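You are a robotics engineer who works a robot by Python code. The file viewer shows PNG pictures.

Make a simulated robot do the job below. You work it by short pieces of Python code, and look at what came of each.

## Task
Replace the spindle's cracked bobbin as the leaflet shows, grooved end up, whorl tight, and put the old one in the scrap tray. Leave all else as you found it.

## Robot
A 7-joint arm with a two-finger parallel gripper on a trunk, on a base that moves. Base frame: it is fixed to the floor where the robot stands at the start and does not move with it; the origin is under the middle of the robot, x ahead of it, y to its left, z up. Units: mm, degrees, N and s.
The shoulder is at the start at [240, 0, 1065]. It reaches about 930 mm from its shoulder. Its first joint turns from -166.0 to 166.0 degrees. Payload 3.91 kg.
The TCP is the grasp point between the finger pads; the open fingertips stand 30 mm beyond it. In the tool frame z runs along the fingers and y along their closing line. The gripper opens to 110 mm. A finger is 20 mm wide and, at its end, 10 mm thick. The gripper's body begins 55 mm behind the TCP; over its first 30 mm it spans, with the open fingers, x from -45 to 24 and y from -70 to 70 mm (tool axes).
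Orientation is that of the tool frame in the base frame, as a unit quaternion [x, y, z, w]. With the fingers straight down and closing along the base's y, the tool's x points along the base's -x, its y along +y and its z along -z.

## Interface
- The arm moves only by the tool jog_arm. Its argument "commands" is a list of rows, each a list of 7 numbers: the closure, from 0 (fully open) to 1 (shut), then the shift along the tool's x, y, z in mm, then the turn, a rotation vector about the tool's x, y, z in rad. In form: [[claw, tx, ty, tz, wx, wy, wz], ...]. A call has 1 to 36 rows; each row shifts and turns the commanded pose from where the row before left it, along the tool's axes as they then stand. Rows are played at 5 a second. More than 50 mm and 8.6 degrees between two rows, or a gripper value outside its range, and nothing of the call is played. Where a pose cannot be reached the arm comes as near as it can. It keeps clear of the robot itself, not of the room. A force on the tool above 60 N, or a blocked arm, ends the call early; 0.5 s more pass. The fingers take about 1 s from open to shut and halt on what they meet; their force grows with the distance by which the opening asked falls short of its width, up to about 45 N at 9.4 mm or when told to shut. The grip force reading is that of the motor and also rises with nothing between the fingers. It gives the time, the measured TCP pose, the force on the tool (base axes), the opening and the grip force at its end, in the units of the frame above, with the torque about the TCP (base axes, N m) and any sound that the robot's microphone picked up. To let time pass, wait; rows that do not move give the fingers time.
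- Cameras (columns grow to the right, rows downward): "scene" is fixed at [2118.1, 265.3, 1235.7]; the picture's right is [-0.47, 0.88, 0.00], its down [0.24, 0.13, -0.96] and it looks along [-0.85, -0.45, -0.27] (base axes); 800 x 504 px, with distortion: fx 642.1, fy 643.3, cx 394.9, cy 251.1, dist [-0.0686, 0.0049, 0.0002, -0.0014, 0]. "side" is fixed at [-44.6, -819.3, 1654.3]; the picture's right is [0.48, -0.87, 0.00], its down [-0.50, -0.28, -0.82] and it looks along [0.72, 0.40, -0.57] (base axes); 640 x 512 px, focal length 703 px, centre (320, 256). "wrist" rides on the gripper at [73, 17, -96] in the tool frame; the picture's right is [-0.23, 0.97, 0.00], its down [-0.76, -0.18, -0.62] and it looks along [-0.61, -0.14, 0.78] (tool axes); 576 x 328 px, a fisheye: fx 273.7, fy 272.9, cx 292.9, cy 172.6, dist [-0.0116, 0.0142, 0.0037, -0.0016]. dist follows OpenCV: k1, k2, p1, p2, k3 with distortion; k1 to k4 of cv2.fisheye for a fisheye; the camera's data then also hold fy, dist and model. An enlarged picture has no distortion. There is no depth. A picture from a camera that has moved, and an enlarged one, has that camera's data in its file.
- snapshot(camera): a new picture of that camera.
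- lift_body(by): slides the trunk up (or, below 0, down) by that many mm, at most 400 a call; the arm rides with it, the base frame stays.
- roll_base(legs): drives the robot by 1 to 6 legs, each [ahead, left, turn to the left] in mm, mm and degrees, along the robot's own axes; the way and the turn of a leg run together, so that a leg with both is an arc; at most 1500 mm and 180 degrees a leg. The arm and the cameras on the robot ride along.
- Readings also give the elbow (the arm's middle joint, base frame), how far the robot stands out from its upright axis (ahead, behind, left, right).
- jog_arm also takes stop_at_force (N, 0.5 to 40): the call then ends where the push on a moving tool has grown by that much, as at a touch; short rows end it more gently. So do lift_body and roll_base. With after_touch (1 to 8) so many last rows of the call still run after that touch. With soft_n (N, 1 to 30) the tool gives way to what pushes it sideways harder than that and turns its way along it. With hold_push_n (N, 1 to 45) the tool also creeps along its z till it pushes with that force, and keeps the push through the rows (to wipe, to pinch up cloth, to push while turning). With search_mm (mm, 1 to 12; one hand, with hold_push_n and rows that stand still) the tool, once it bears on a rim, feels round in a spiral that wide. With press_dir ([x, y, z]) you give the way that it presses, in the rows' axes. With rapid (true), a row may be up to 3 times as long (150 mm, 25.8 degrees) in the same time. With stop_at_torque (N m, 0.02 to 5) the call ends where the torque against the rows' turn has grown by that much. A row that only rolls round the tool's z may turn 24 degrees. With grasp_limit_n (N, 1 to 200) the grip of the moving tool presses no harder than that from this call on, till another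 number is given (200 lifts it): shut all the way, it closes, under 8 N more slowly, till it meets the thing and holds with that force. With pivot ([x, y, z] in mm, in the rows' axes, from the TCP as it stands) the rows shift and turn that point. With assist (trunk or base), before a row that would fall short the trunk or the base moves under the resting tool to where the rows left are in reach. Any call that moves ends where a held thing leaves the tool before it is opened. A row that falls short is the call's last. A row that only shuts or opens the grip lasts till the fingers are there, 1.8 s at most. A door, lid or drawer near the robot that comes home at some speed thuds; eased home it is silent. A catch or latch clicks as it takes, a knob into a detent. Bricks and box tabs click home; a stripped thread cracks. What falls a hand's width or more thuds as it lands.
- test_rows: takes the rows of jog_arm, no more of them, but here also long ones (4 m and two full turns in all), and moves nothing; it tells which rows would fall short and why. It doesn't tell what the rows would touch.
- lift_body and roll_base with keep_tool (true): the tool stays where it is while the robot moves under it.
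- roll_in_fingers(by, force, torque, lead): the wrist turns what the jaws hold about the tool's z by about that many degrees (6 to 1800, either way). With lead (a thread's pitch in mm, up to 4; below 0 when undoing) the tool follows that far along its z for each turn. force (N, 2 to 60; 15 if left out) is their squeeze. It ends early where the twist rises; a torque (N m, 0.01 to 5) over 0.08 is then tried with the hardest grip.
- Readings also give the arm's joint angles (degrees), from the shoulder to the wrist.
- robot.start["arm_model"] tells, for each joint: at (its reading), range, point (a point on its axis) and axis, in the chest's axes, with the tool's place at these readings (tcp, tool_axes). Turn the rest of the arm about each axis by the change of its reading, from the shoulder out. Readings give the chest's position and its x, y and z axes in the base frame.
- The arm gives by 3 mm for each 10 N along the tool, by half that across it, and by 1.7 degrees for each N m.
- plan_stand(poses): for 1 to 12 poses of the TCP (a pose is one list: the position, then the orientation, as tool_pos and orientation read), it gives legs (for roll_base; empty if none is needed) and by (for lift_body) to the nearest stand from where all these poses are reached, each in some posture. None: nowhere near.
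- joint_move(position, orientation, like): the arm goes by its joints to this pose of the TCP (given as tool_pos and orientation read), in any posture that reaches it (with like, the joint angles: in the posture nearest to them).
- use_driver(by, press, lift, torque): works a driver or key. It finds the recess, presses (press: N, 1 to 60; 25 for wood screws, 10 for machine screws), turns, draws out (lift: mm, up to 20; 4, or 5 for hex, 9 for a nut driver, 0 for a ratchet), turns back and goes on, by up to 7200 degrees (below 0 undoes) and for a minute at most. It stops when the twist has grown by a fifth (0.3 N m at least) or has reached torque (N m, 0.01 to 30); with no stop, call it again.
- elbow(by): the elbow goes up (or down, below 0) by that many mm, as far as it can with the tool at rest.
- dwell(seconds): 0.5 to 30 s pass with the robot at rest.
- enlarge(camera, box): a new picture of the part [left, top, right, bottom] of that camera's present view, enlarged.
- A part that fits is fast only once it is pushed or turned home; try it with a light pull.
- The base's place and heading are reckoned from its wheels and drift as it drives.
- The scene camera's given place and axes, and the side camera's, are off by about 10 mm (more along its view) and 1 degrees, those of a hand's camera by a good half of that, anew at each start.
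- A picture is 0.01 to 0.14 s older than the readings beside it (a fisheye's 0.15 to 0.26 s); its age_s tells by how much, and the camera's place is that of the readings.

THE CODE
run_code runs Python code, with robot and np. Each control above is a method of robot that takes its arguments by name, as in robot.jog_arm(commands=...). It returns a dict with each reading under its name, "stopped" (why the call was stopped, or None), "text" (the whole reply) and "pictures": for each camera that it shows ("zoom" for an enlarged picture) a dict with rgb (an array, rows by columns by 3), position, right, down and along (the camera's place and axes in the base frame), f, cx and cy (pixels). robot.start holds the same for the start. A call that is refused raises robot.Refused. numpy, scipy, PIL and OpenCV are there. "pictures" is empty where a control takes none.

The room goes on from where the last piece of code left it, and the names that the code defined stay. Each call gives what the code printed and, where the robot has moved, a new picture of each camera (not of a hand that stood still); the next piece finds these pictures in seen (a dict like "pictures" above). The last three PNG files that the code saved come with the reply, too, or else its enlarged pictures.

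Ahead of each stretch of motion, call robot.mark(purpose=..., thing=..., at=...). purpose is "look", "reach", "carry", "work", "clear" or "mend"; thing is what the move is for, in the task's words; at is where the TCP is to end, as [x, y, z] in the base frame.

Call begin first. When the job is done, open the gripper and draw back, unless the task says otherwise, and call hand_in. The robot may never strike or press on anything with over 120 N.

Request:
begin()

```text
The code runs in /workdir/runs/start0.
clock: 0.0
tool_pos: [412.6, -378.1, 1028.3]
orientation: [0.001, 1.0, 0.001, -0.001]
contact_force: [-0.3, -0.5, 0.0]
torque: [0.01, 0.01, -0.01]
finger_gap: 110.0
finger_force: 0.1
joint angles: [1.6, 120.2, 81.9, 114.4, 59.3, 84.4, 63.3]
elbow: [549.0, -44.0, 1249.1]
trunk travel left (down, up): [-580.0, 103.0]
robot x, y, heading: [-1.6, 1.6, 0.1]
stands out: [625.0, 340.0, 340.0, 449.0]
chest position: [139.4, 0.1, 1064.3]
chest axes: [[1.0, 0.0, 0.0], [0.0, 1.0, 0.0], [0.0, 0.0, 1.0]]
at 0 s; pictures: scene, wrist, side
```

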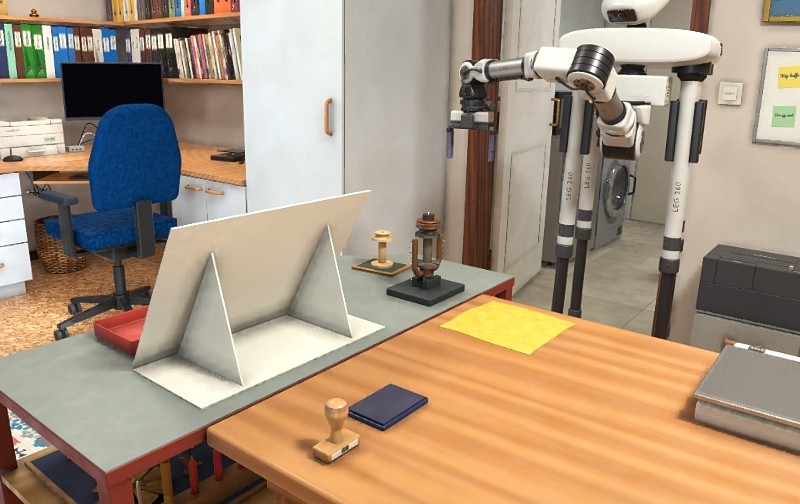

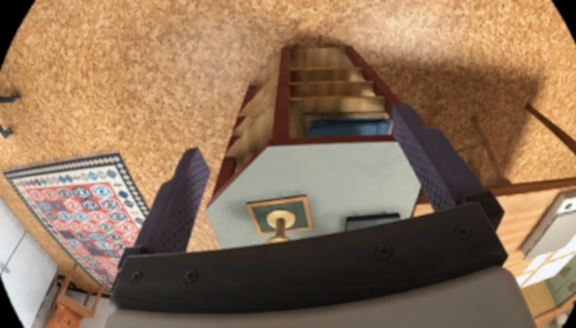

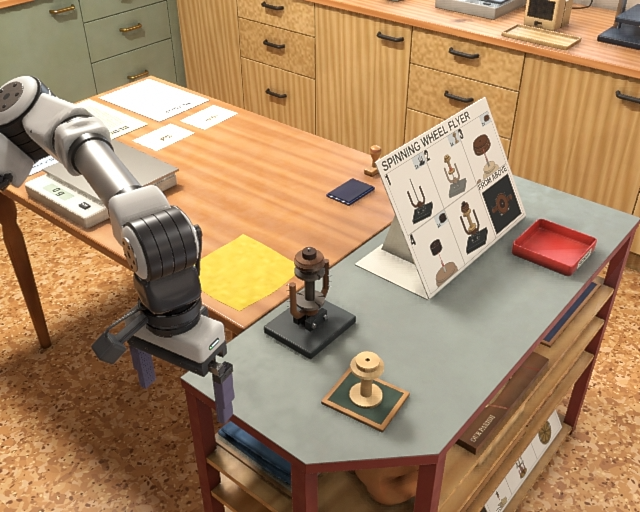

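```python
from PIL import Image
print(robot.start.keys())
print(robot.start['arm_model'])
def zoom(cam, box, name):
    r = robot.enlarge(camera=cam, box=box)
    p = r['pictures']['zoom']
    Image.fromarray(p['rgb']).save(name)
    print(name, p['rgb'].shape, {k:v for k,v in p.items() if k!='rgb'})
    return p
z1=zoom('side',[370,90,540,305],'leaf.png')
z2=zoom('side',[255,235,365,365],'spin_side.png')
z3=zoom('scene',[340,200,480,315],'spin_scene.png')
```

```text
dict_keys(['stopped', 'text', 'clock', 'tool_pos', 'orientation', 'contact_force', 'torque', 'finger_gap', 'finger_force', 'joint angles', 'elbow', 'trunk travel left (down, up)', 'robot x, y, heading', 'stands out', 'chest position', 'chest axes', 'pictures', 'arm_model'])
{'at': [1.63, 120.19, 81.92, 114.39, 59.3, 84.42, 63.33], 'range': [[-164.0, 164.0], [-66.0, 124.0], [-147.0, 147.0], [2.0, 147.0], [-164.0, 164.0], [-115.0, 115.0], [-172.0, 172.0]], 'point': [[100.0, 0.0, 100.0], [100.0, 0.0, 0.0], [193.3, -2.7, 54.3], [407.6, -43.7, 185.3], [382.4, -161.3, 192.1], [273.0, -379.0, 168.3], [273.0, -379.1, 98.3]], 'axis': [[0.0, 0.0, -1.0], [-0.0285, -0.9996, 0.0], [0.864, -0.0246, 0.5029], [0.4937, -0.1547, -0.8558], [-0.4469, -0.8893, -0.097], [0.8935, -0.449, 0.0], [-0.0001, -0.0001, -1.0]], 'slides': [False, False, False, False, False, False, False], 'tcp': [273.0, -379.1, -36.7], 'tool_axes': [[-1.0, 0.0001, 0.0001], [0.0001, 1.0, -0.0001], [-0.0001, -0.0001, -1.0]]}
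leaf.png (512, 640, 3) {'position': array([ -44.6, -819.3, 1654.3]), 'right': array([ 0.4848, -0.8746,  0.    ]), 'down': array([-0.4993, -0.2768, -0.821 ]), 'along': array([ 0.7181,  0.398 , -0.5709]), 'f': 1675.0, 'cx': -1.5, 'cy': 395.3, 'age_s': 0.037}
spin_side.png (512, 640, 3) {'position': array([ -44.6, -819.3, 1654.3]), 'right': array([ 0.4848, -0.8746,  0.    ]), 'down': array([-0.4993, -0.2768, -0.821 ]), 'along': array([ 0.7181,  0.398 , -0.5709]), 'f': 2770.1, 'cx': 359.4, 'cy': 82.7, 'age_s': 0.037}
spin_scene.png (506, 800, 3) {'position': array([2118.1,  265.3, 1235.7]), 'right': array([-0.4714,  0.8819,  0.    ]), 'down': array([ 0.2387,  0.1276, -0.9627]), 'along': array([-0.849 , -0.4538, -0.2707]), 'f': 2821.2, 'cx': 333.2, 'cy': 224.5, 'age_s': 0.04}
at 0 s; pictures: leaf.png, spin_side.png, spin_scene.png
```

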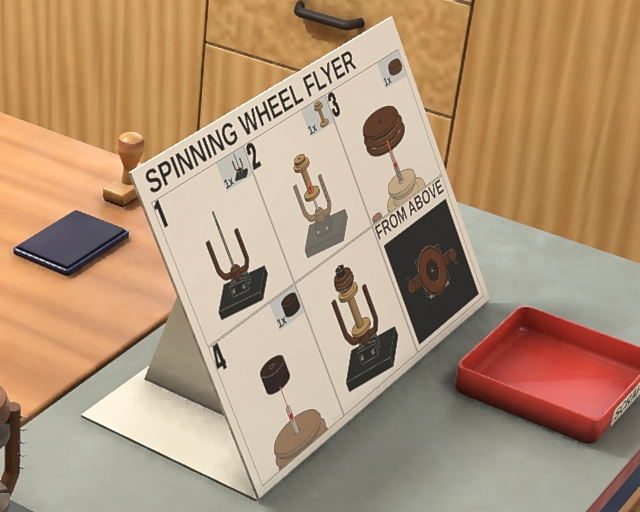

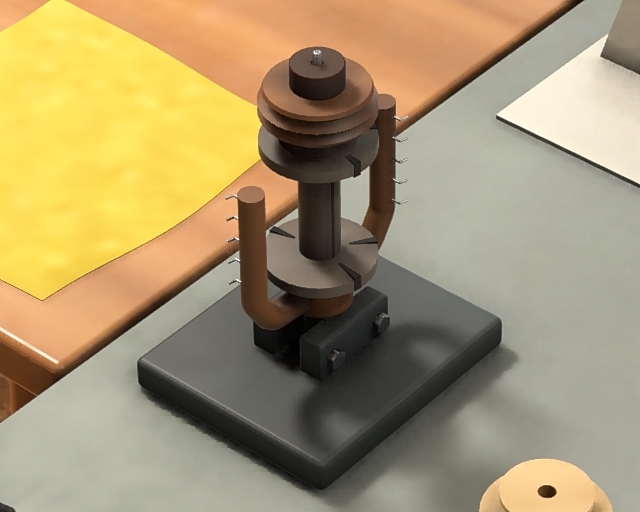

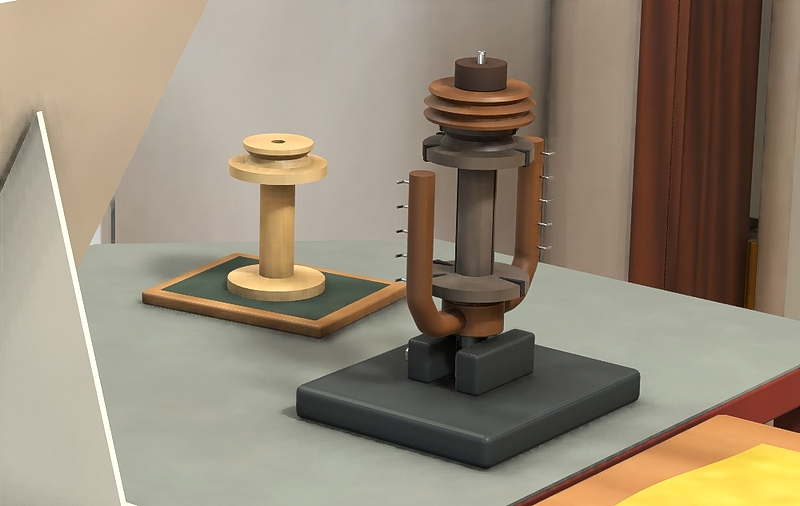

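```python
z=zoom('side',[380,130,480,210],'leaf1.png')
z=zoom('side',[440,95,540,185],'leaf2.png')
z=zoom('side',[405,195,505,300],'leaf3.png')
```

```text
leaf1.png (512, 640, 3) {'position': array([ -44.6, -819.3, 1654.3]), 'right': array([ 0.4848, -0.8746,  0.    ]), 'down': array([-0.4993, -0.2768, -0.821 ]), 'along': array([ 0.7181,  0.398 , -0.5709]), 'f': 4501.5, 'cx': -384.0, 'cy': 806.4, 'age_s': 0.037}
leaf2.png (512, 640, 3) {'position': array([ -44.6, -819.3, 1654.3]), 'right': array([ 0.4848, -0.8746,  0.    ]), 'down': array([-0.4993, -0.2768, -0.821 ]), 'along': array([ 0.7181,  0.398 , -0.5709]), 'f': 4001.3, 'cx': -647.1, 'cy': 915.9, 'age_s': 0.037}
leaf3.png (512, 640, 3) {'position': array([ -44.6, -819.3, 1654.3]), 'right': array([ 0.4848, -0.8746,  0.    ]), 'down': array([-0.4993, -0.2768, -0.821 ]), 'along': array([ 0.7181,  0.398 , -0.5709]), 'f': 3429.7, 'cx': -338.3, 'cy': 297.4, 'age_s': 0.037}
at 0 s; pictures: leaf1.png, leaf2.png, leaf3.png
```

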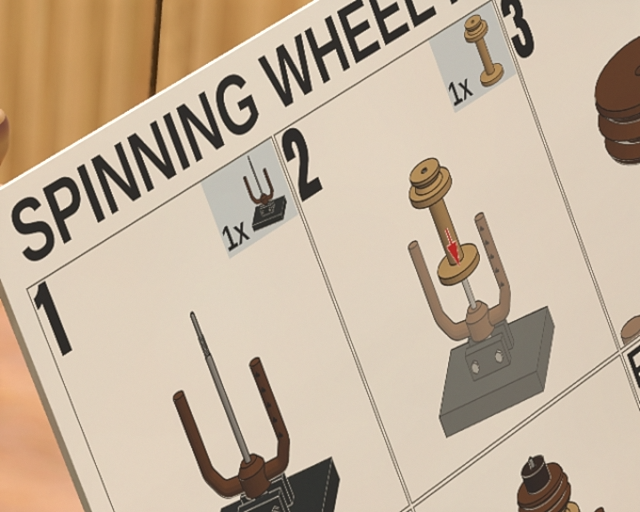

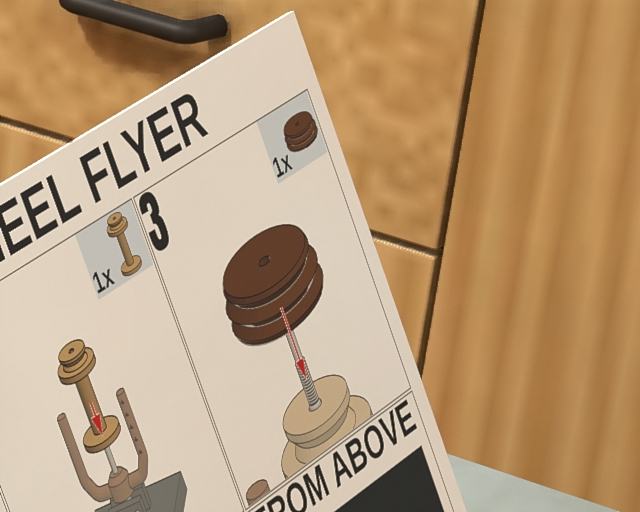

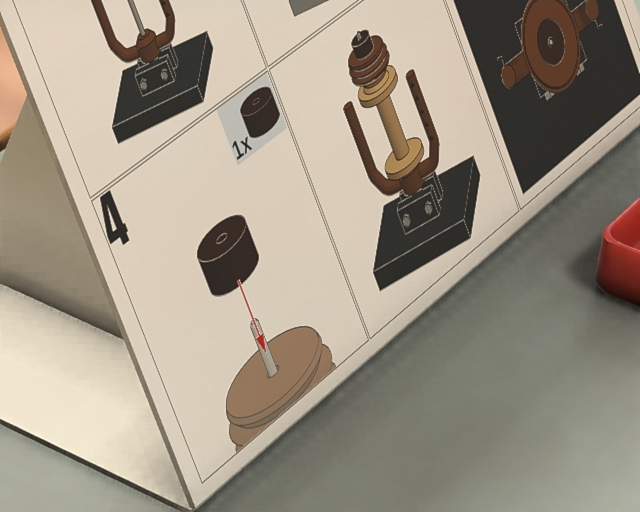

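```python
z=zoom('side',[465,140,515,190],'a.png')
z=zoom('side',[470,390,590,512],'b.png')
z=zoom('side',[500,200,620,290],'c.png')
```

```text
a.png (512, 640, 3) {'position': array([ -44.6, -819.3, 1654.3]), 'right': array([ 0.4848, -0.8746,  0.    ]), 'down': array([-0.4993, -0.2768, -0.821 ]), 'along': array([ 0.7181,  0.398 , -0.5709]), 'f': 7202.3, 'cx': -1420.8, 'cy': 1187.8, 'age_s': 0.037}
b.png (512, 640, 3) {'position': array([ -44.6, -819.3, 1654.3]), 'right': array([ 0.4848, -0.8746,  0.    ]), 'down': array([-0.4993, -0.2768, -0.821 ]), 'along': array([ 0.7181,  0.398 , -0.5709]), 'f': 2951.8, 'cx': -561.3, 'cy': -562.4, 'age_s': 0.037}
c.png (512, 640, 3) {'position': array([ -44.6, -819.3, 1654.3]), 'right': array([ 0.4848, -0.8746,  0.    ]), 'down': array([-0.4993, -0.2768, -0.821 ]), 'along': array([ 0.7181,  0.398 , -0.5709]), 'f': 3751.2, 'cx': -960.0, 'cy': 314.7, 'age_s': 0.037}
at 0 s; pictures: a.png, b.png, c.png
```

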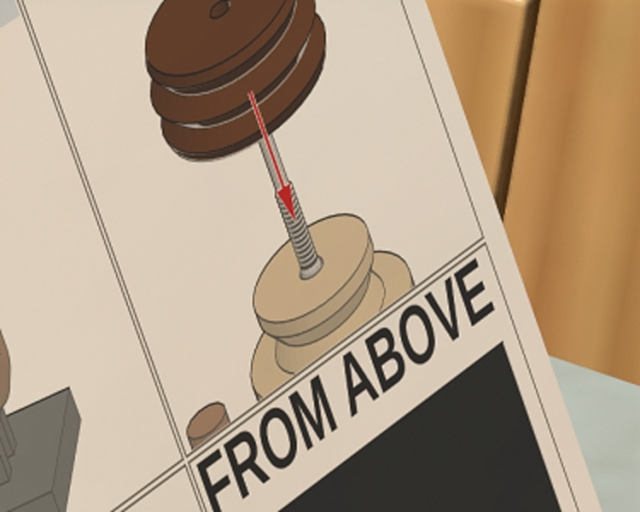

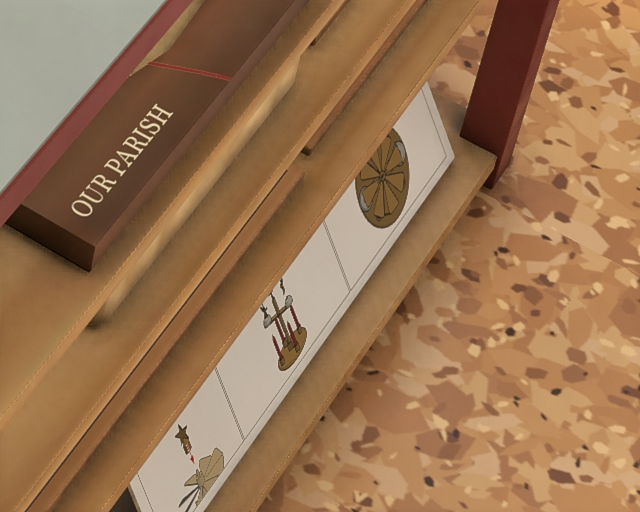

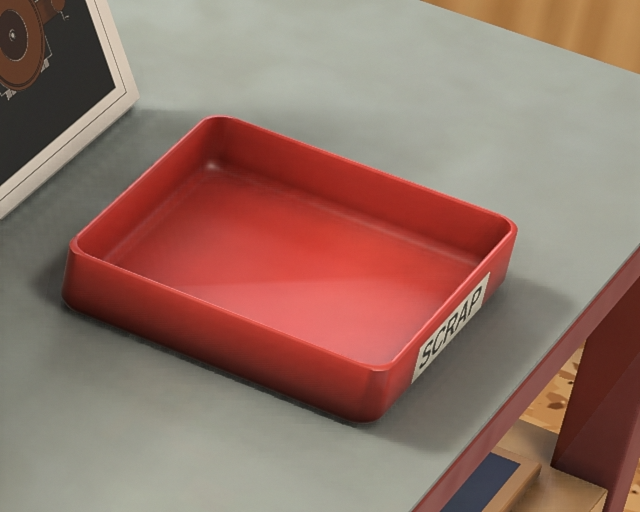

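```python
zs1=zoom('side',[280,238,344,302],'a.png')
zs2=zoom('side',[316,340,416,435],'b.png')
zc1=zoom('scene',[390,203,468,288],'c.png')
```

```text
a.png (512, 640, 3) {'position': array([ -44.6, -819.3, 1654.3]), 'right': array([ 0.4848, -0.8746,  0.    ]), 'down': array([-0.4993, -0.2768, -0.821 ]), 'along': array([ 0.7181,  0.398 , -0.5709]), 'f': 5626.8, 'cx': 384.0, 'cy': 144.0, 'age_s': 0.037}
b.png (512, 640, 3) {'position': array([ -44.6, -819.3, 1654.3]), 'right': array([ 0.4848, -0.8746,  0.    ]), 'down': array([-0.4993, -0.2768, -0.821 ]), 'along': array([ 0.7181,  0.398 , -0.5709]), 'f': 3790.7, 'cx': 72.1, 'cy': -452.7, 'age_s': 0.037}
c.png (506, 800, 3) {'position': array([2118.1,  265.3, 1235.7]), 'right': array([-0.4714,  0.8819,  0.    ]), 'down': array([ 0.2387,  0.1276, -0.9627]), 'along': array([-0.849 , -0.4538, -0.2707]), 'f': 3820.9, 'cx': 196.7, 'cy': 285.8, 'age_s': 0.04}
at 0 s; pictures: a.png, b.png, c.png
```

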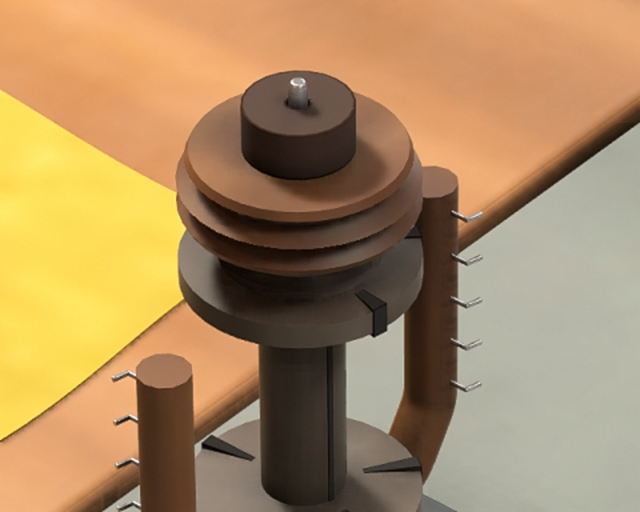

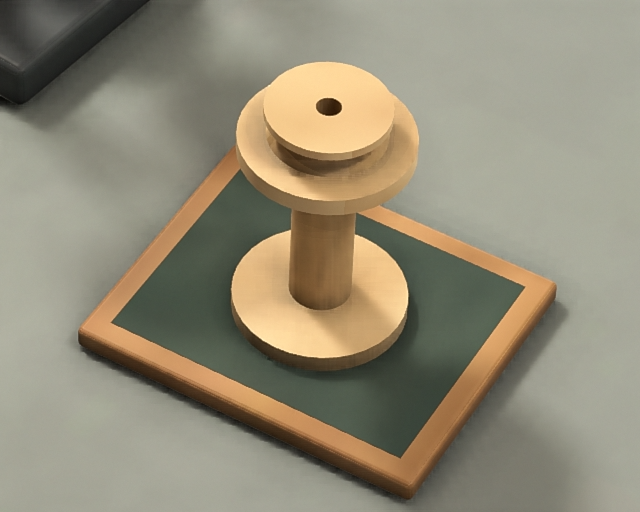

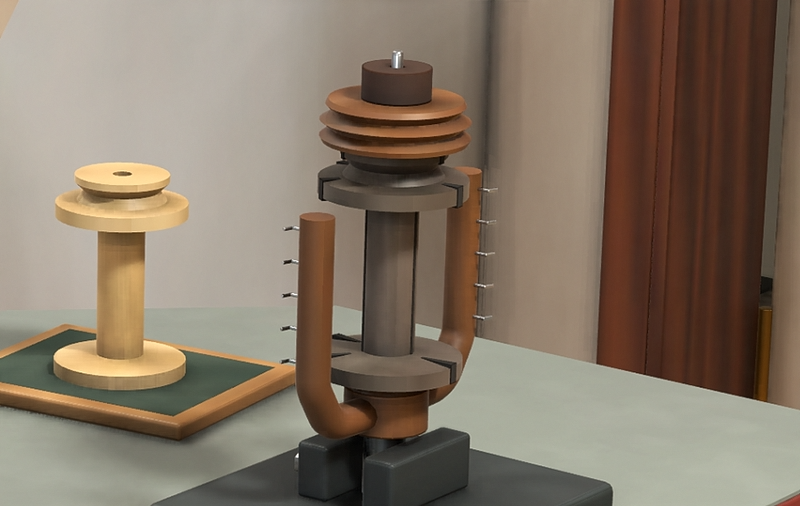

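```python
import cv2
from scipy.spatial.transform import Rotation as Rot
for k,v in robot.start['pictures'].items():
    print(k,{a:b for a,b in v.items() if a!='rgb'})
def ray(p,u,v):
    if 'dist' in p and p.get('dist') is not None:
        K=np.array([[p['f'],0,p['cx']],[0,p.get('fy',p['f']),p['cy']],[0,0,1.]])
        pt=np.array([[[u,v]]],float)
        if 'fish' in str(p.get('model')):
            x,y=cv2.fisheye.undistortPoints(pt,K,np.array(p['dist'],float))[0,0]
        else:
            x,y=cv2.undistortPoints(pt,K,np.array(p['dist'],float))[0,0]
    else:
        x=(u-p['cx'])/p['f']; y=(v-p['cy'])/p['f']
    d=x*np.array(p['right'])+y*np.array(p['down'])+np.array(p['along'])
    return np.array(p['position'],float), d/np.linalg.norm(d)
def tri(*rs):
    A=np.zeros((3,3));b=np.zeros(3)
    for o,d in rs:
        M=np.eye(3)-np.outer(d,d);A+=M;b+=M@o
    X=np.linalg.solve(A,b)
    return X,[round(float(np.linalg.norm(np.cross(X-o,d))),1) for o,d in rs]
def onz(r,z):
    o,d=r; return o+d*(z-o[2])/d[2]
def proj(p,X):
    X=np.atleast_2d(X).astype(float)-np.array(p['position'])
    c=np.stack([X@np.array(p['right']),X@np.array(p['down']),X@np.array(p['along'])],1)
    K=np.array([[p['f'],0,p['cx']],[0,p.get('fy',p['f']),p['cy']],[0,0,1.]])
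    if p.get('dist') is not None:
        if 'fish' in str(p.get('model')):
            return cv2.fisheye.projectPoints(c[None],np.zeros(3),np.zeros(3),K,np.array(p['dist'],float))[0][0]
        return cv2.projectPoints(c,np.zeros(3),np.zeros(3),K,np.array(p['dist'],float))[0][:,0]
    return np.stack([c[:,0]/c[:,2]*p['f']+p['cx'],c[:,1]/c[:,2]*p['f']+p['cy']],1)
np.set_printoptions(precision=2,suppress=True)
print('tip',tri(ray(zs1,298,81),ray(zc1,397,52)))
print('bearing top',tri(ray(zs1,298,103),ray(zc1,397,66)))
print('new bob top',tri(ray(zs2,329,106),ray(zc1,122,174)))
print('arm near',tri(ray(zs1,164,370),ray(zc1,463,170)))
print('arm far',tri(ray(zs1,436,181),ray(zc1,317,216)))
# base corners top
print('base',tri(ray(z2,322,464),ray(z3,297,389)), tri(ray(z2,138,362),ray(z3,639,370)), tri(ray(z2,501,318),ray(z3,297,389)))
print('mat',tri(ray(zs2,555,286),ray(z3,143,293)),tri(ray(zs2,411,483),ray(z3,240,253)))
g1=zoom('side',[85,290,255,430],'a.png')
g2=zoom('scene',[420,70,530,175],'b.png')
```

```text
scene {'position': array([2118.1,  265.3, 1235.7]), 'right': array([-0.4714,  0.8819,  0.    ]), 'down': array([ 0.2387,  0.1276, -0.9627]), 'along': array([-0.849 , -0.4538, -0.2707]), 'f': 642.1, 'cx': 394.9, 'cy': 251.1, 'fy': 643.3, 'dist': array([-0.0686,  0.0049,  0.0002, -0.0014,  0.    ]), 'model': 'radial', 'age_s': 0.04}
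wrist {'position': array([ 340.8, -362.1, 1124.5]), 'right': array([0.2281, 0.9736, 0.    ]), 'down': array([ 0.7618, -0.1784,  0.6228]), 'along': array([ 0.6064, -0.1421, -0.7824]), 'f': 273.7, 'cx': 292.9, 'cy': 172.6, 'fy': 272.9, 'dist': array([-0.0116,  0.0142,  0.0037, -0.0016]), 'model': 'fisheye', 'age_s': 0.18}
side {'position': array([ -44.6, -819.3, 1654.3]), 'right': array([ 0.4848, -0.8746,  0.    ]), 'down': array([-0.4993, -0.2768, -0.821 ]), 'along': array([ 0.7181,  0.398 , -0.5709]), 'f': 703.4, 'cx': 320.0, 'cy': 256.0, 'age_s': 0.037}
tip (array([ 869.54, -304.74,  940.55]), [12.5, 12.5])
bearing top (array([ 868.79, -305.06,  935.12]), [12.5, 12.5])
new bob top (array([ 754.55, -483.11,  845.9 ]), [14.1, 14.1])
arm near (array([ 822.06, -297.59,  887.03]), [13.5, 13.5])
arm far (array([ 917.16, -313.93,  887.6 ]), [11.9, 11.9])
base (array([ 838.89, -375.04,  743.39]), [57.7, 57.7]) (array([ 810.79, -237.62,  768.82]), [14.1, 14.1]) (array([ 930.28, -375.13,  769.15]), [13.4, 13.4])
mat (array([ 801.26, -545.81,  758.46]), [14.5, 14.5]) (array([ 702.03, -539.66,  758.6 ]), [13.7, 13.7])
a.png (512, 640, 3) {'position': array([ -44.6, -819.3, 1654.3]), 'right': array([ 0.48, -0.87,  0.  ]), 'down': array([-0.5 , -0.28, -0.82]), 'along': array([ 0.72,  0.4 , -0.57]), 'f': 2572.3, 'cx': 868.6, 'cy': -124.3, 'age_s': 0.037}
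b.png (506, 800, 3) {'position': array([2118.1,  265.3, 1235.7]), 'right': array([-0.47,  0.88,  0.  ]), 'down': array([ 0.24,  0.13, -0.96]), 'along': array([-0.85, -0.45, -0.27]), 'f': 3048.8, 'cx': 16.1, 'cy': 866.5, 'age_s': 0.04}
at 0 s; pictures: a.png, b.png
```

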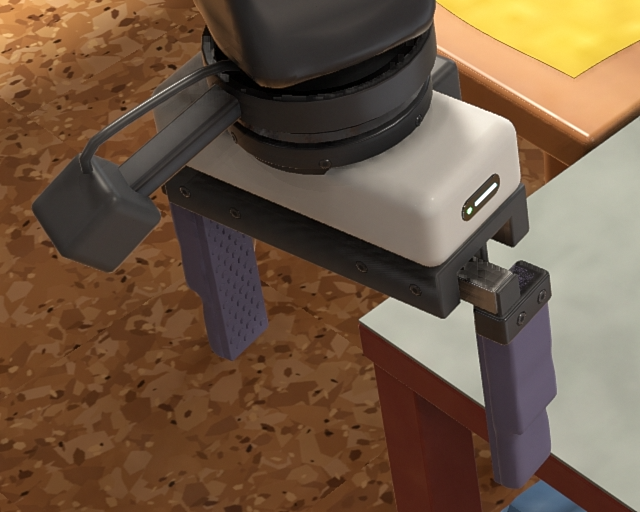

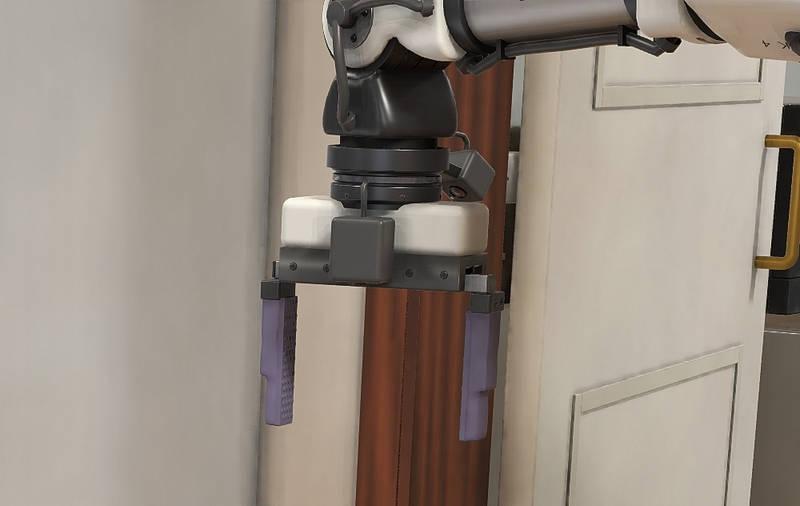

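```python
from PIL import ImageDraw
def tipcorners(pos,quat,gap):
    R=Rot.from_quat(quat).as_matrix()
    out={}
    for sy in (-1,1):
        for sx in (-1,1):
            for io,d in (('i',0),('o',10)):
                out[(sy,sx,io)]=np.array(pos)+R@np.array([sx*10,sy*(gap/2+d),30])
    return out
tc=tipcorners(robot.start['tool_pos'],robot.start['orientation'],110)
def overlay(p,pts,name,scale=1,crop=None,col=(255,0,0)):
    im=Image.fromarray(p['rgb'])
    ox=oy=0
    if crop: im=im.crop(crop); ox,oy=crop[:2]
    im=im.resize((im.width*scale,im.height*scale),Image.BICUBIC)
    d=ImageDraw.Draw(im)
    if len(pts):
      for u,v in proj(p,np.array(pts)):
        u=(u-ox+.5)*scale-.5;v=(v-oy+.5)*scale-.5
        d.ellipse([u-1.5,v-1.5,u+1.5,v+1.5],fill=col)
    im.save(name)
for k,X in tc.items(): print(k,proj(g1,X),proj(g2,X))
overlay(g1,list(tc.values()),'a.png',3,(170,250,580,512))
overlay(g2,list(tc.values()),'b.png',4,(230,330,520,480))
overlay(robot.start['pictures']['wrist'],list(tc.values()),'c.png',2)
```

```text
(-1, -1, 'i') [[536.85 467.14]] [[323.28 422.46]]
(-1, -1, 'o') [[561.45 478.24]] [[307.8  421.46]]
(-1, 1, 'i') [[501.76 507.26]] [[336.14 418.58]]
(-1, 1, 'o') [[526.62 518.74]] [[320.77 417.6 ]]
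(1, -1, 'i') [[280.47 351.46]] [[498.83 433.77]]
(1, -1, 'o') [[258.39 341.49]] [[515.29 434.83]]
(1, 1, 'i') [[242.98 387.75]] [[510.39 429.67]]
(1, 1, 'o') [[220.71 377.46]] [[526.72 430.71]]
at 0 s; pictures: a.png, b.png, c.png
```

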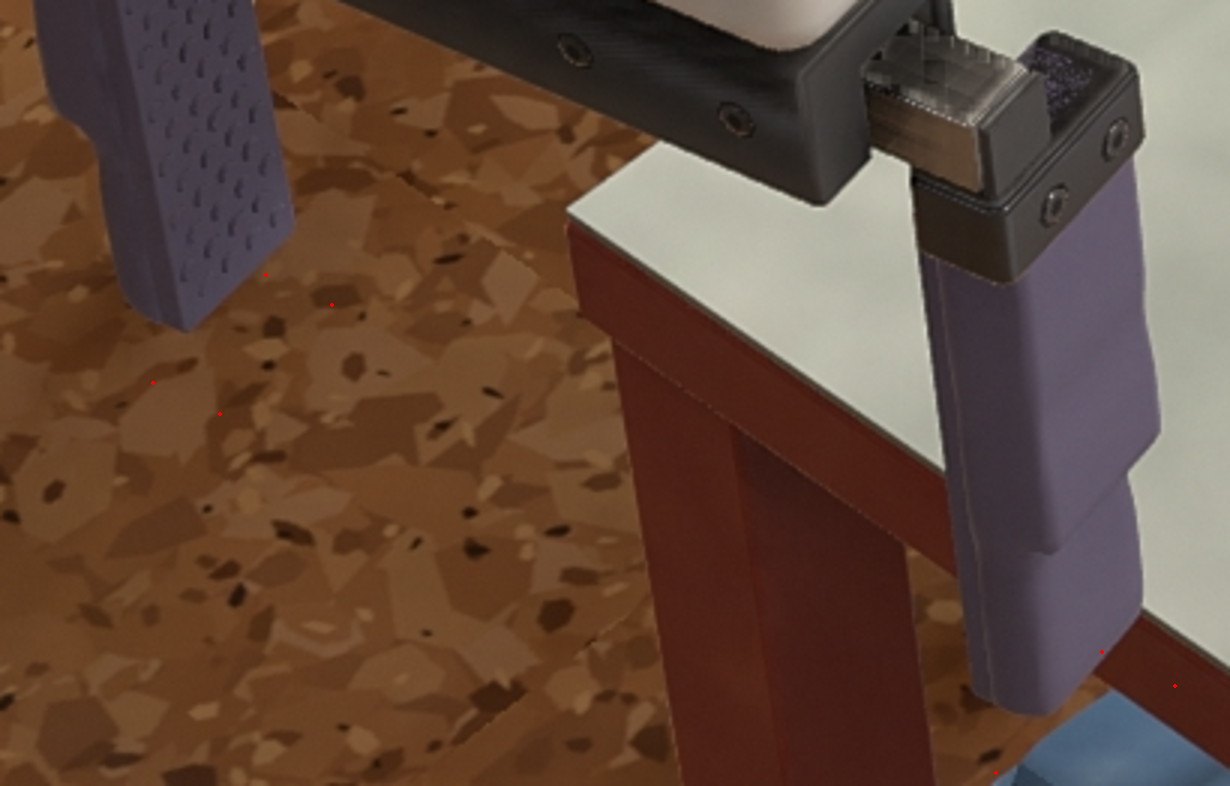

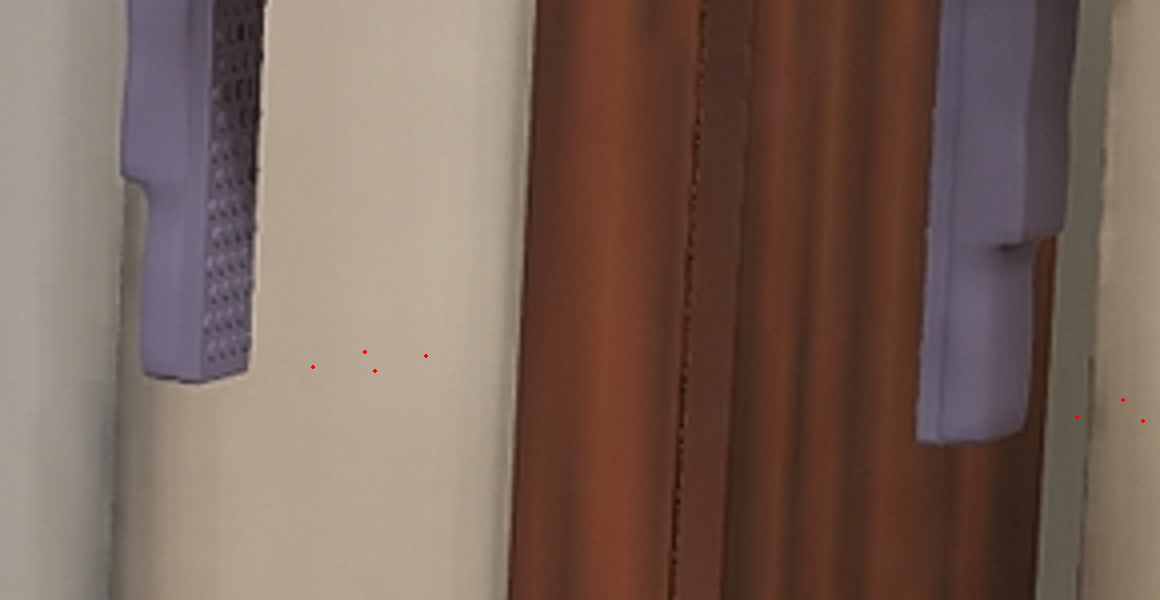

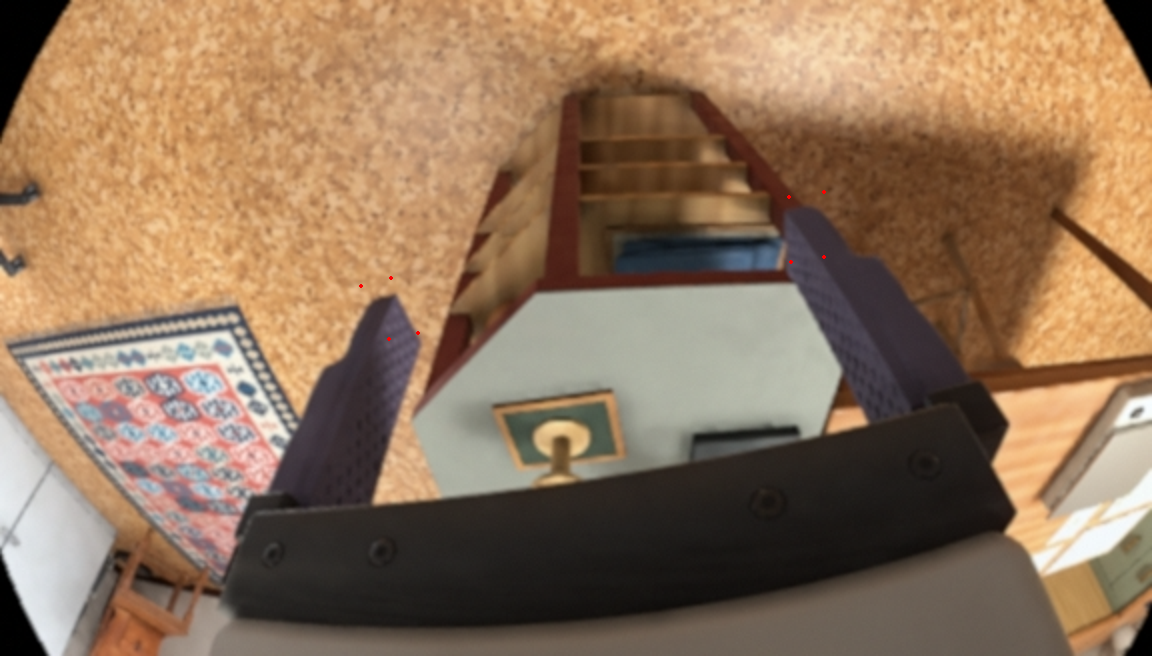

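```python
c_l=zoom('scene',[80,170,400,420],'a.png')
c_d=zoom('scene',[290,270,600,470],'b.png')
s_d=zoom('side',[180,130,440,338],'c.png')
```

```text
a.png (506, 800, 3) {'position': array([2118.1,  265.3, 1235.7]), 'right': array([-0.47,  0.88,  0.  ]), 'down': array([ 0.24,  0.13, -0.96]), 'along': array([-0.85, -0.45, -0.27]), 'f': 1276.6, 'cx': 713.9, 'cy': 163.6, 'age_s': 0.04}
b.png (506, 800, 3) {'position': array([2118.1,  265.3, 1235.7]), 'right': array([-0.47,  0.88,  0.  ]), 'down': array([ 0.24,  0.13, -0.96]), 'along': array([-0.85, -0.45, -0.27]), 'f': 1598.4, 'cx': 271.8, 'cy': -47.1, 'age_s': 0.04}
c.png (512, 640, 3) {'position': array([ -44.6, -819.3, 1654.3]), 'right': array([ 0.48, -0.87,  0.  ]), 'down': array([-0.5 , -0.28, -0.82]), 'along': array([ 0.72,  0.4 , -0.57]), 'f': 1731.3, 'cx': 344.6, 'cy': 310.2, 'age_s': 0.037}
at 0 s; pictures: a.png, b.png, c.png
```

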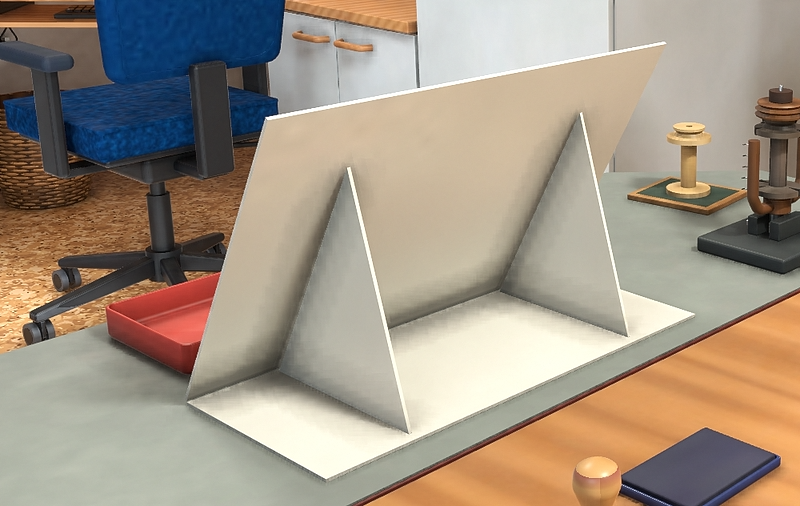

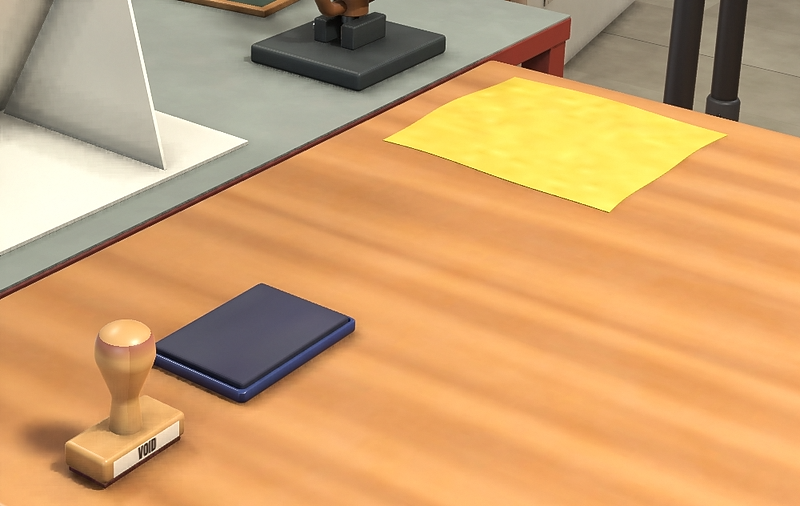

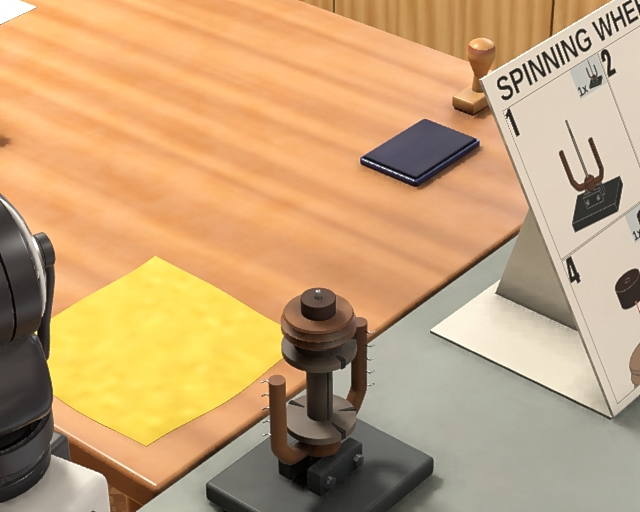

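```python
from scipy.optimize import least_squares
W0=robot.start['pictures']['wrist']; S0=robot.start['pictures']['side']; C0=robot.start['pictures']['scene']
def camdir(p,u,v):
    o,d=ray(p,u,v)
    return np.array([d@p['right'],d@p['down'],d@p['along']])
def camR(p):
    M=np.stack([p['right'],p['down'],p['along']],1); U,_,V=np.linalg.svd(M); return U@V
def corr(p,name,par=None):
    par=CAL[name] if par is None else par
    q=dict(p); R=camR(p)
    q['position']=np.array(p['position'])+R@par[:3]
    R2=R@Rot.from_rotvec(np.radians(par[3:6])).as_matrix()
    q['right'],q['down'],q['along']=R2.T
    return q
obs=[] # (pt name, cam name, pic, u, v, sigma_px)
def add(n,c,p,u,v,s=1.5): obs.append((n,c,p,u,v,s))
add('tip','side',zs1,298,81);add('tip','scene',zc1,397,52)
add('btop','side',zs1,298,103);add('btop','scene',zc1,397,66)
add('nb','side',zs2,329,106);add('nb','scene',zc1,122,174)
add('arm1','side',zs1,164,370);add('arm1','scene',zc1,463,170,3)
add('arm2','side',zs1,436,181,3);add('arm2','scene',zc1,317,216)
add('mat1','side',zs2,555,286,3);add('mat1','scene',z3,143,293,3)
add('mat2','side',zs2,411,485,3);add('mat2','scene',z3,240,253,3)
add('lf1','side',z1,131,172);add('lf1','scene',c_l,665,43)
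add('lf2','side',z1,391,17);add('lf2','scene',c_l,266,118)
add('lf3','side',z1,82,414);add('lf3','scene',c_l,695,314)
add('y1','side',s_d,155,256);add('y1','scene',c_d,610,212)
add('y2','side',s_d,146,446);add('y2','scene',c_d,516,77)
add('pad','side',s_d,415,179,2);add('pad','scene',c_d,261,283,2)
add('stamp','side',s_d,482,44,3);add('stamp','scene',c_d,124,329,3)
add('tc','side',g1,359,320);add('tc','scene',c_d,571,17)
add('mat2','wrist',W0,247,203,1.5);add('tc','wrist',W0,396,140,6)
known={}
for key,(c,p,u,v) in [((1,1,'i'),('side',g1,232.4,360)),((1,-1,'i'),('side',g1,268.4,325)),((-1,1,'i'),('side',g1,494.7,482)),
   ((-1,-1,'i'),('scene',g2,279.6,425.2)),((-1,1,'i'),('scene',g2,291.9,422.4)),((1,-1,'i'),('scene',g2,458.9,439.9))]:
    known[key]=tc[key]; add(key,c,p,u,v,2)
obs=[o for o in obs if o[1]!='wrist']
def solveBA(obs,known,cams=('side','scene'),extra=None,verbose=True):
    names=[]
    for o in obs:
        if o[0] not in known and o[0] not in names: names.append(o[0])
    X0=[tri(*[ray(o[2],o[3],o[4]) for o in obs if o[0]==n])[0] for n in names]
    nc=len(cams)*6
    def f(x):
        P={n:x[nc+3*i:nc+3*i+3] for i,n in enumerate(names)}; P.update(known)
        r=[]
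        for n,c,p,u,v,s in obs:
            i=cams.index(c)
            r+=list((proj(corr(p,c,x[6*i:6*i+6]),P[n])[0]-[u,v])/s)
        for i,c in enumerate(cams):
            k=0.55 if c=='wrist' else 1
            r+=list(x[6*i:6*i+6]/np.array([7,7,14,.7,.7,.7])/k)
        if extra: r+=extra(P)
        return np.array(r)
    s=least_squares(f,np.concatenate([np.zeros(nc)]+X0))
    x=s.x; cov=np.linalg.inv(s.jac.T@s.jac); sd=np.sqrt(np.diag(cov))
    P={n:x[nc+3*i:nc+3*i+3] for i,n in enumerate(names)}
    cal={c:x[6*i:6*i+6] for i,c in enumerate(cams)}
    if verbose:
        print(cal,'cost',s.cost)
        for i,n in enumerate(names): print(n,P[n],sd[nc+3*i:nc+3*i+3])
        print([ (o[0],o[1],np.round(s.fun[2*i:2*i+2],1)) for i,o in enumerate(obs) if np.abs(s.fun[2*i:2*i+2]).max()>1.5])
    return cal,P
ex=lambda P:[(P['lf1'][2]-P['lf2'][2])/1,(P['arm1'][2]-P['arm2'][2])/1,(P['mat1'][2]-P['mat2'][2])/1,(P['lf3'][2]-P['tc'][2]-2)/1.5]
CAL,P=solveBA(obs,known,extra=ex)
```

```text
{'side': array([ 1.88,  4.71,  7.81, -0.38,  0.01,  0.02]), 'scene': array([-0.12,  7.05, 23.  ,  0.31,  0.97, -0.67])} cost 9.070022364677758
tip [ 851.72 -303.1   936.49] [2.69 1.85 1.31]
btop [ 850.98 -303.4   931.1 ] [2.69 1.85 1.31]
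nb [ 734.82 -479.03  843.99] [2.26 1.73 1.39]
arm1 [ 805.25 -294.73  883.66] [2.56 1.84 1.48]
arm2 [ 897.81 -312.49  883.65] [3.1  2.1  1.45]
mat1 [ 779.38 -541.1   757.24] [2.99 2.33 2.  ]
mat2 [ 682.37 -534.78  757.4 ] [2.51 2.12 2.  ]
lf1 [1069.06 -326.47 1013.98] [4.6  2.9  2.17]
lf2 [1479.55 -409.6  1014.23] [6.61 4.32 2.42]
lf3 [1078.7  -285.78  751.99] [4.58 3.15 2.16]
y1 [1062.24   -4.09  749.88] [4.64 3.52 2.76]
y2 [ 826.53 -154.97  750.16] [3.3  2.62 2.22]
pad [1293.06 -161.24  758.62] [5.87 4.   2.87]
stamp [1480.45 -142.73  821.12] [7.24 4.89 3.47]
tc [ 624.82 -167.19  748.71] [2.2  2.13 2.05]
[]
at 0 s; pictures: none, as the robot has not moved
```

```python
def prof(p,c,xy,u,v):
    # point on vertical plane through xy facing camera -> (lateral, z)
    o,d=ray(corr(p,c),u,v); n=np.array([xy[0]-o[0],xy[1]-o[1],0]); n/=np.linalg.norm(n)
    t=(np.array([xy[0],xy[1],0])-o)@n/(d@n); X=o+t*d
    return round(float(np.cross(n,X-np.array([xy[0],xy[1],0]))[2]),1), round(float(X[2]),1)
SP=np.array([851.3,-303.2]); NB=P['nb'][:2]
for n,(u,v) in dict(tipL=(391.5,55),tipR=(403,55),bL=(361.5,66),bR=(432.5,67),bLb=(361,97),bRb=(432,98),w1L=(326,103),w1R=(467,106),w2L=(320,118),w2R=(472,122),w3L=(319,135),w3R=(471,140),
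   fL=(318,176),fR=(470,181),fLb=(317,194),fRb=(469,198),cL=(365,260),cR=(416,262),f2R=(462,358),f2Rb=(462,376)).items(): print(n,prof(zc1,'scene',SP,u,v))
for n,(u,v) in dict(pL=(74,173),pR=(170,175),pLb=(74,180),fL=(55,200),fR=(189,203),fLb=(55,216),fRb=(189,219),cL=(97,280),cR=(144,280),f2L=(52,355),f2R=(186,358),f2Lb=(52,371),f2Rb=(186,374),hL=(113,174),hR=(132,174)).items(): print('new',n,prof(zc1,'scene',NB,u,v))
S=corr(S0,'side')
tr=zoom('side',[500,200,620,290],'c.png')
for n,(u,v) in dict(a=(212,114),b=(521,224),c=(385,374),d=(66,245)).items(): print('tray',n,onz(ray(corr(tr,'side'),u,v),780))
print('tray bottom', onz(ray(corr(tr,'side'),372,421),750), onz(ray(corr(tr,'side'),380,371),780))
for n,(u,v) in dict(a=(182,379),b=(305,463),c=(440,455),d=(640,218),e=(530,182)).items(): print('table',n,onz(ray(S,u,v),750))
for n,(u,v) in dict(a=(428,299),b=(526,217)).items(): print('leaf',n,onz(ray(S,u,v),750))
for n,(u,v) in dict(a=(322,489),b=(138,384),c=(501,340)).items(): print('base',n,onz(ray(corr(z2,'side'),u,v),750))
for n,(u,v) in dict(a=(80,333),b=(411,485),c=(555,286)).items(): print('mat',n,onz(ray(corr(zs2,'side'),u,v),757))
print('desk',onz(ray(corr(s_d,'side'),157,488),750), onz(ray(S,0,190),750))
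for n,(u,v) in dict(a=(104,474),b=(0,362)).items(): print('table',n,onz(ray(corr(C0,'scene'),u,v),750))
```

```text
tipL (2.2, 935.2)
tipR (-2.0, 935.3)
bL (13.0, 930.8)
bR (-12.9, 931.2)
bLb (12.9, 919.2)
bRb (-13.0, 919.6)
w1L (25.6, 916.6)
w1R (-25.9, 917.0)
w2L (27.7, 910.9)
w2R (-27.9, 911.0)
w3L (27.9, 904.5)
w3R (-27.8, 904.3)
fL (27.9, 889.0)
fR (-28.0, 888.8)
fLb (28.1, 882.2)
fRb (-27.8, 882.3)
cL (9.7, 857.6)
cR (-9.1, 857.4)
f2R (-27.4, 820.9)
f2Rb (-27.6, 813.9)
new pL (20.4, 844.2)
new pR (-19.6, 843.8)
new pLb (20.4, 841.2)
new fL (28.3, 832.5)
new fR (-27.8, 831.9)
new fLb (28.3, 825.6)
new fRb (-27.9, 825.0)
new cL (10.4, 798.0)
new cR (-9.3, 798.2)
new f2L (29.2, 764.9)
new f2R (-27.5, 764.2)
new f2Lb (29.1, 757.9)
new f2Rb (-27.6, 757.2)
new hL (4.2, 844.0)
new hR (-3.8, 844.1)
c.png (512, 640, 3) {'position': array([ -44.6, -819.3, 1654.3]), 'right': array([ 0.48, -0.87,  0.  ]), 'down': array([-0.5 , -0.28, -0.82]), 'along': array([ 0.72,  0.4 , -0.57]), 'f': 3751.2, 'cx': -960.0, 'cy': 314.7, 'age_s': 0.037}
tray a [1411.93 -595.29  780.  ]
tray b [1388.45 -729.79  780.  ]
tray c [1253.78 -704.53  780.  ]
tray d [1281.8  -569.17  780.  ]
tray bottom [1263.79 -703.28  750.  ] [1254.86 -702.36  780.  ]
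table a [ 621.95 -172.69  750.  ]
table b [ 569.68 -454.32  750.  ]
table c [ 686.22 -632.9   750.  ]
table d [1580.06 -796.98  750.  ]
table e [1627.07 -519.02  750.  ]
leaf a [1044.68 -469.09  750.  ]
leaf b [1452.4  -557.04  750.  ]
base a [ 776.07 -346.88  750.  ]
base b [ 796.5  -232.36  750.  ]
base c [ 911.36 -372.09  750.  ]
mat a [ 688.46 -418.11  757.  ]
mat b [ 682.99 -535.01  757.  ]
mat c [ 779.42 -540.9   757.  ]
desk [ 788.25 -191.89  750.  ] [931.32 652.05 750.  ]
table a [1665.44 -361.97  750.  ]
table b [1541.18 -778.8   750.  ]
at 0 s; pictures: c.png
```

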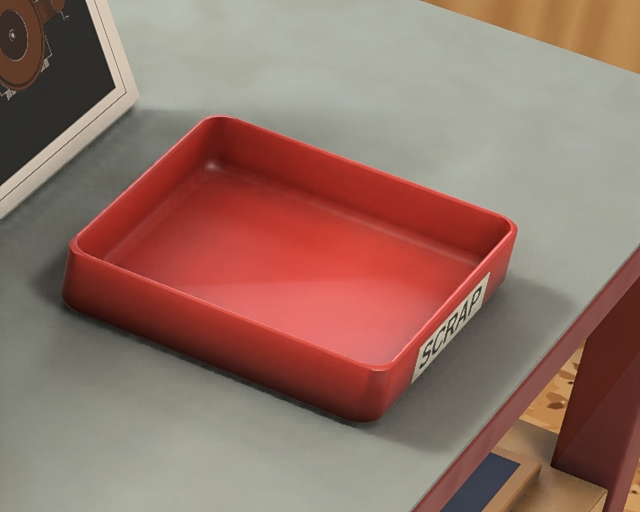

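```python
t1=zoom('side',[480,155,504,180],'a.png')
t2=zoom('side',[472,165,532,240],'b.png')
C=corr(C0,'scene')
for n,(u,v) in dict(chairw1=(60,338),chairw2=(75,312),chairw3=(165,310),rug=(20,450),cup=(250,262),cab=(30,295)).items(): print(n,onz(ray(C,u,v),0))
for n,(u,v) in dict(rug1=(4,172),rug2=(119,153),rug3=(150,210),rug4=(110,290),ch1=(17,96),ch2=(8,133),stool=(70,270),w=(55,260)).items(): print(n,onz(ray(W0,u,v),0))
def quat_down(yaw):  # fingers down; yaw 0 = start orientation
    return (Rot.from_euler('z',yaw,degrees=True)*Rot.from_quat([0,1,0,0])).as_quat()
poses=[[851,-303,1050,*quat_down(80)],[851,-303,905,*quat_down(80)],[735,-479,850,*quat_down(80)],[1335,-650,860,*quat_down(80)]]
print(robot.plan_stand(poses=poses))
```

```text
a.png (512, 640, 3) {'position': array([ -44.6, -819.3, 1654.3]), 'right': array([ 0.48, -0.87,  0.  ]), 'down': array([-0.5 , -0.28, -0.82]), 'along': array([ 0.72,  0.4 , -0.57]), 'f': 11253.7, 'cx': -2432.0, 'cy': 1672.0, 'age_s': 0.037}
b.png (512, 640, 3) {'position': array([ -44.6, -819.3, 1654.3]), 'right': array([ 0.48, -0.87,  0.  ]), 'down': array([-0.5 , -0.28, -0.82]), 'along': array([ 0.72,  0.4 , -0.57]), 'f': 4801.6, 'cx': -922.5, 'cy': 621.2, 'age_s': 0.037}
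chairw1 [  347.24 -2429.33     0.  ]
chairw2 [   84.36 -2669.82     0.  ]
chairw3 [ -179.36 -2282.73     0.  ]
rug [ 1029.48 -1698.38     0.  ]
cup [-1115.8  -2479.31     0.  ]
cab [   40.26 -3126.79     0.  ]
rug1 [  638.35 -2987.28     0.  ]
rug2 [  844.12 -1505.58     0.  ]
rug3 [ 1306.03 -1564.4      0.  ]
rug4 [ 2473.62 -3122.2      0.  ]
ch1 [  219.14 -2108.82     0.  ]
ch2 [  385.8  -2486.56     0.  ]
stool [ 2059.33 -3506.21     0.  ]
w [ 1861.05 -3609.35     0.  ]
{'stopped': None, 'text': 'legs: [[675.0, -1050.0, 0.0], [0.0, 0.0, 60.0]]\nby: 0.0', 'legs': [[675.0, -1050.0, 0.0], [0.0, 0.0, 60.0]], 'by': 0.0, 'pictures': {}}
at 0 s; pictures: scene, wrist, side, a.png, b.png
```

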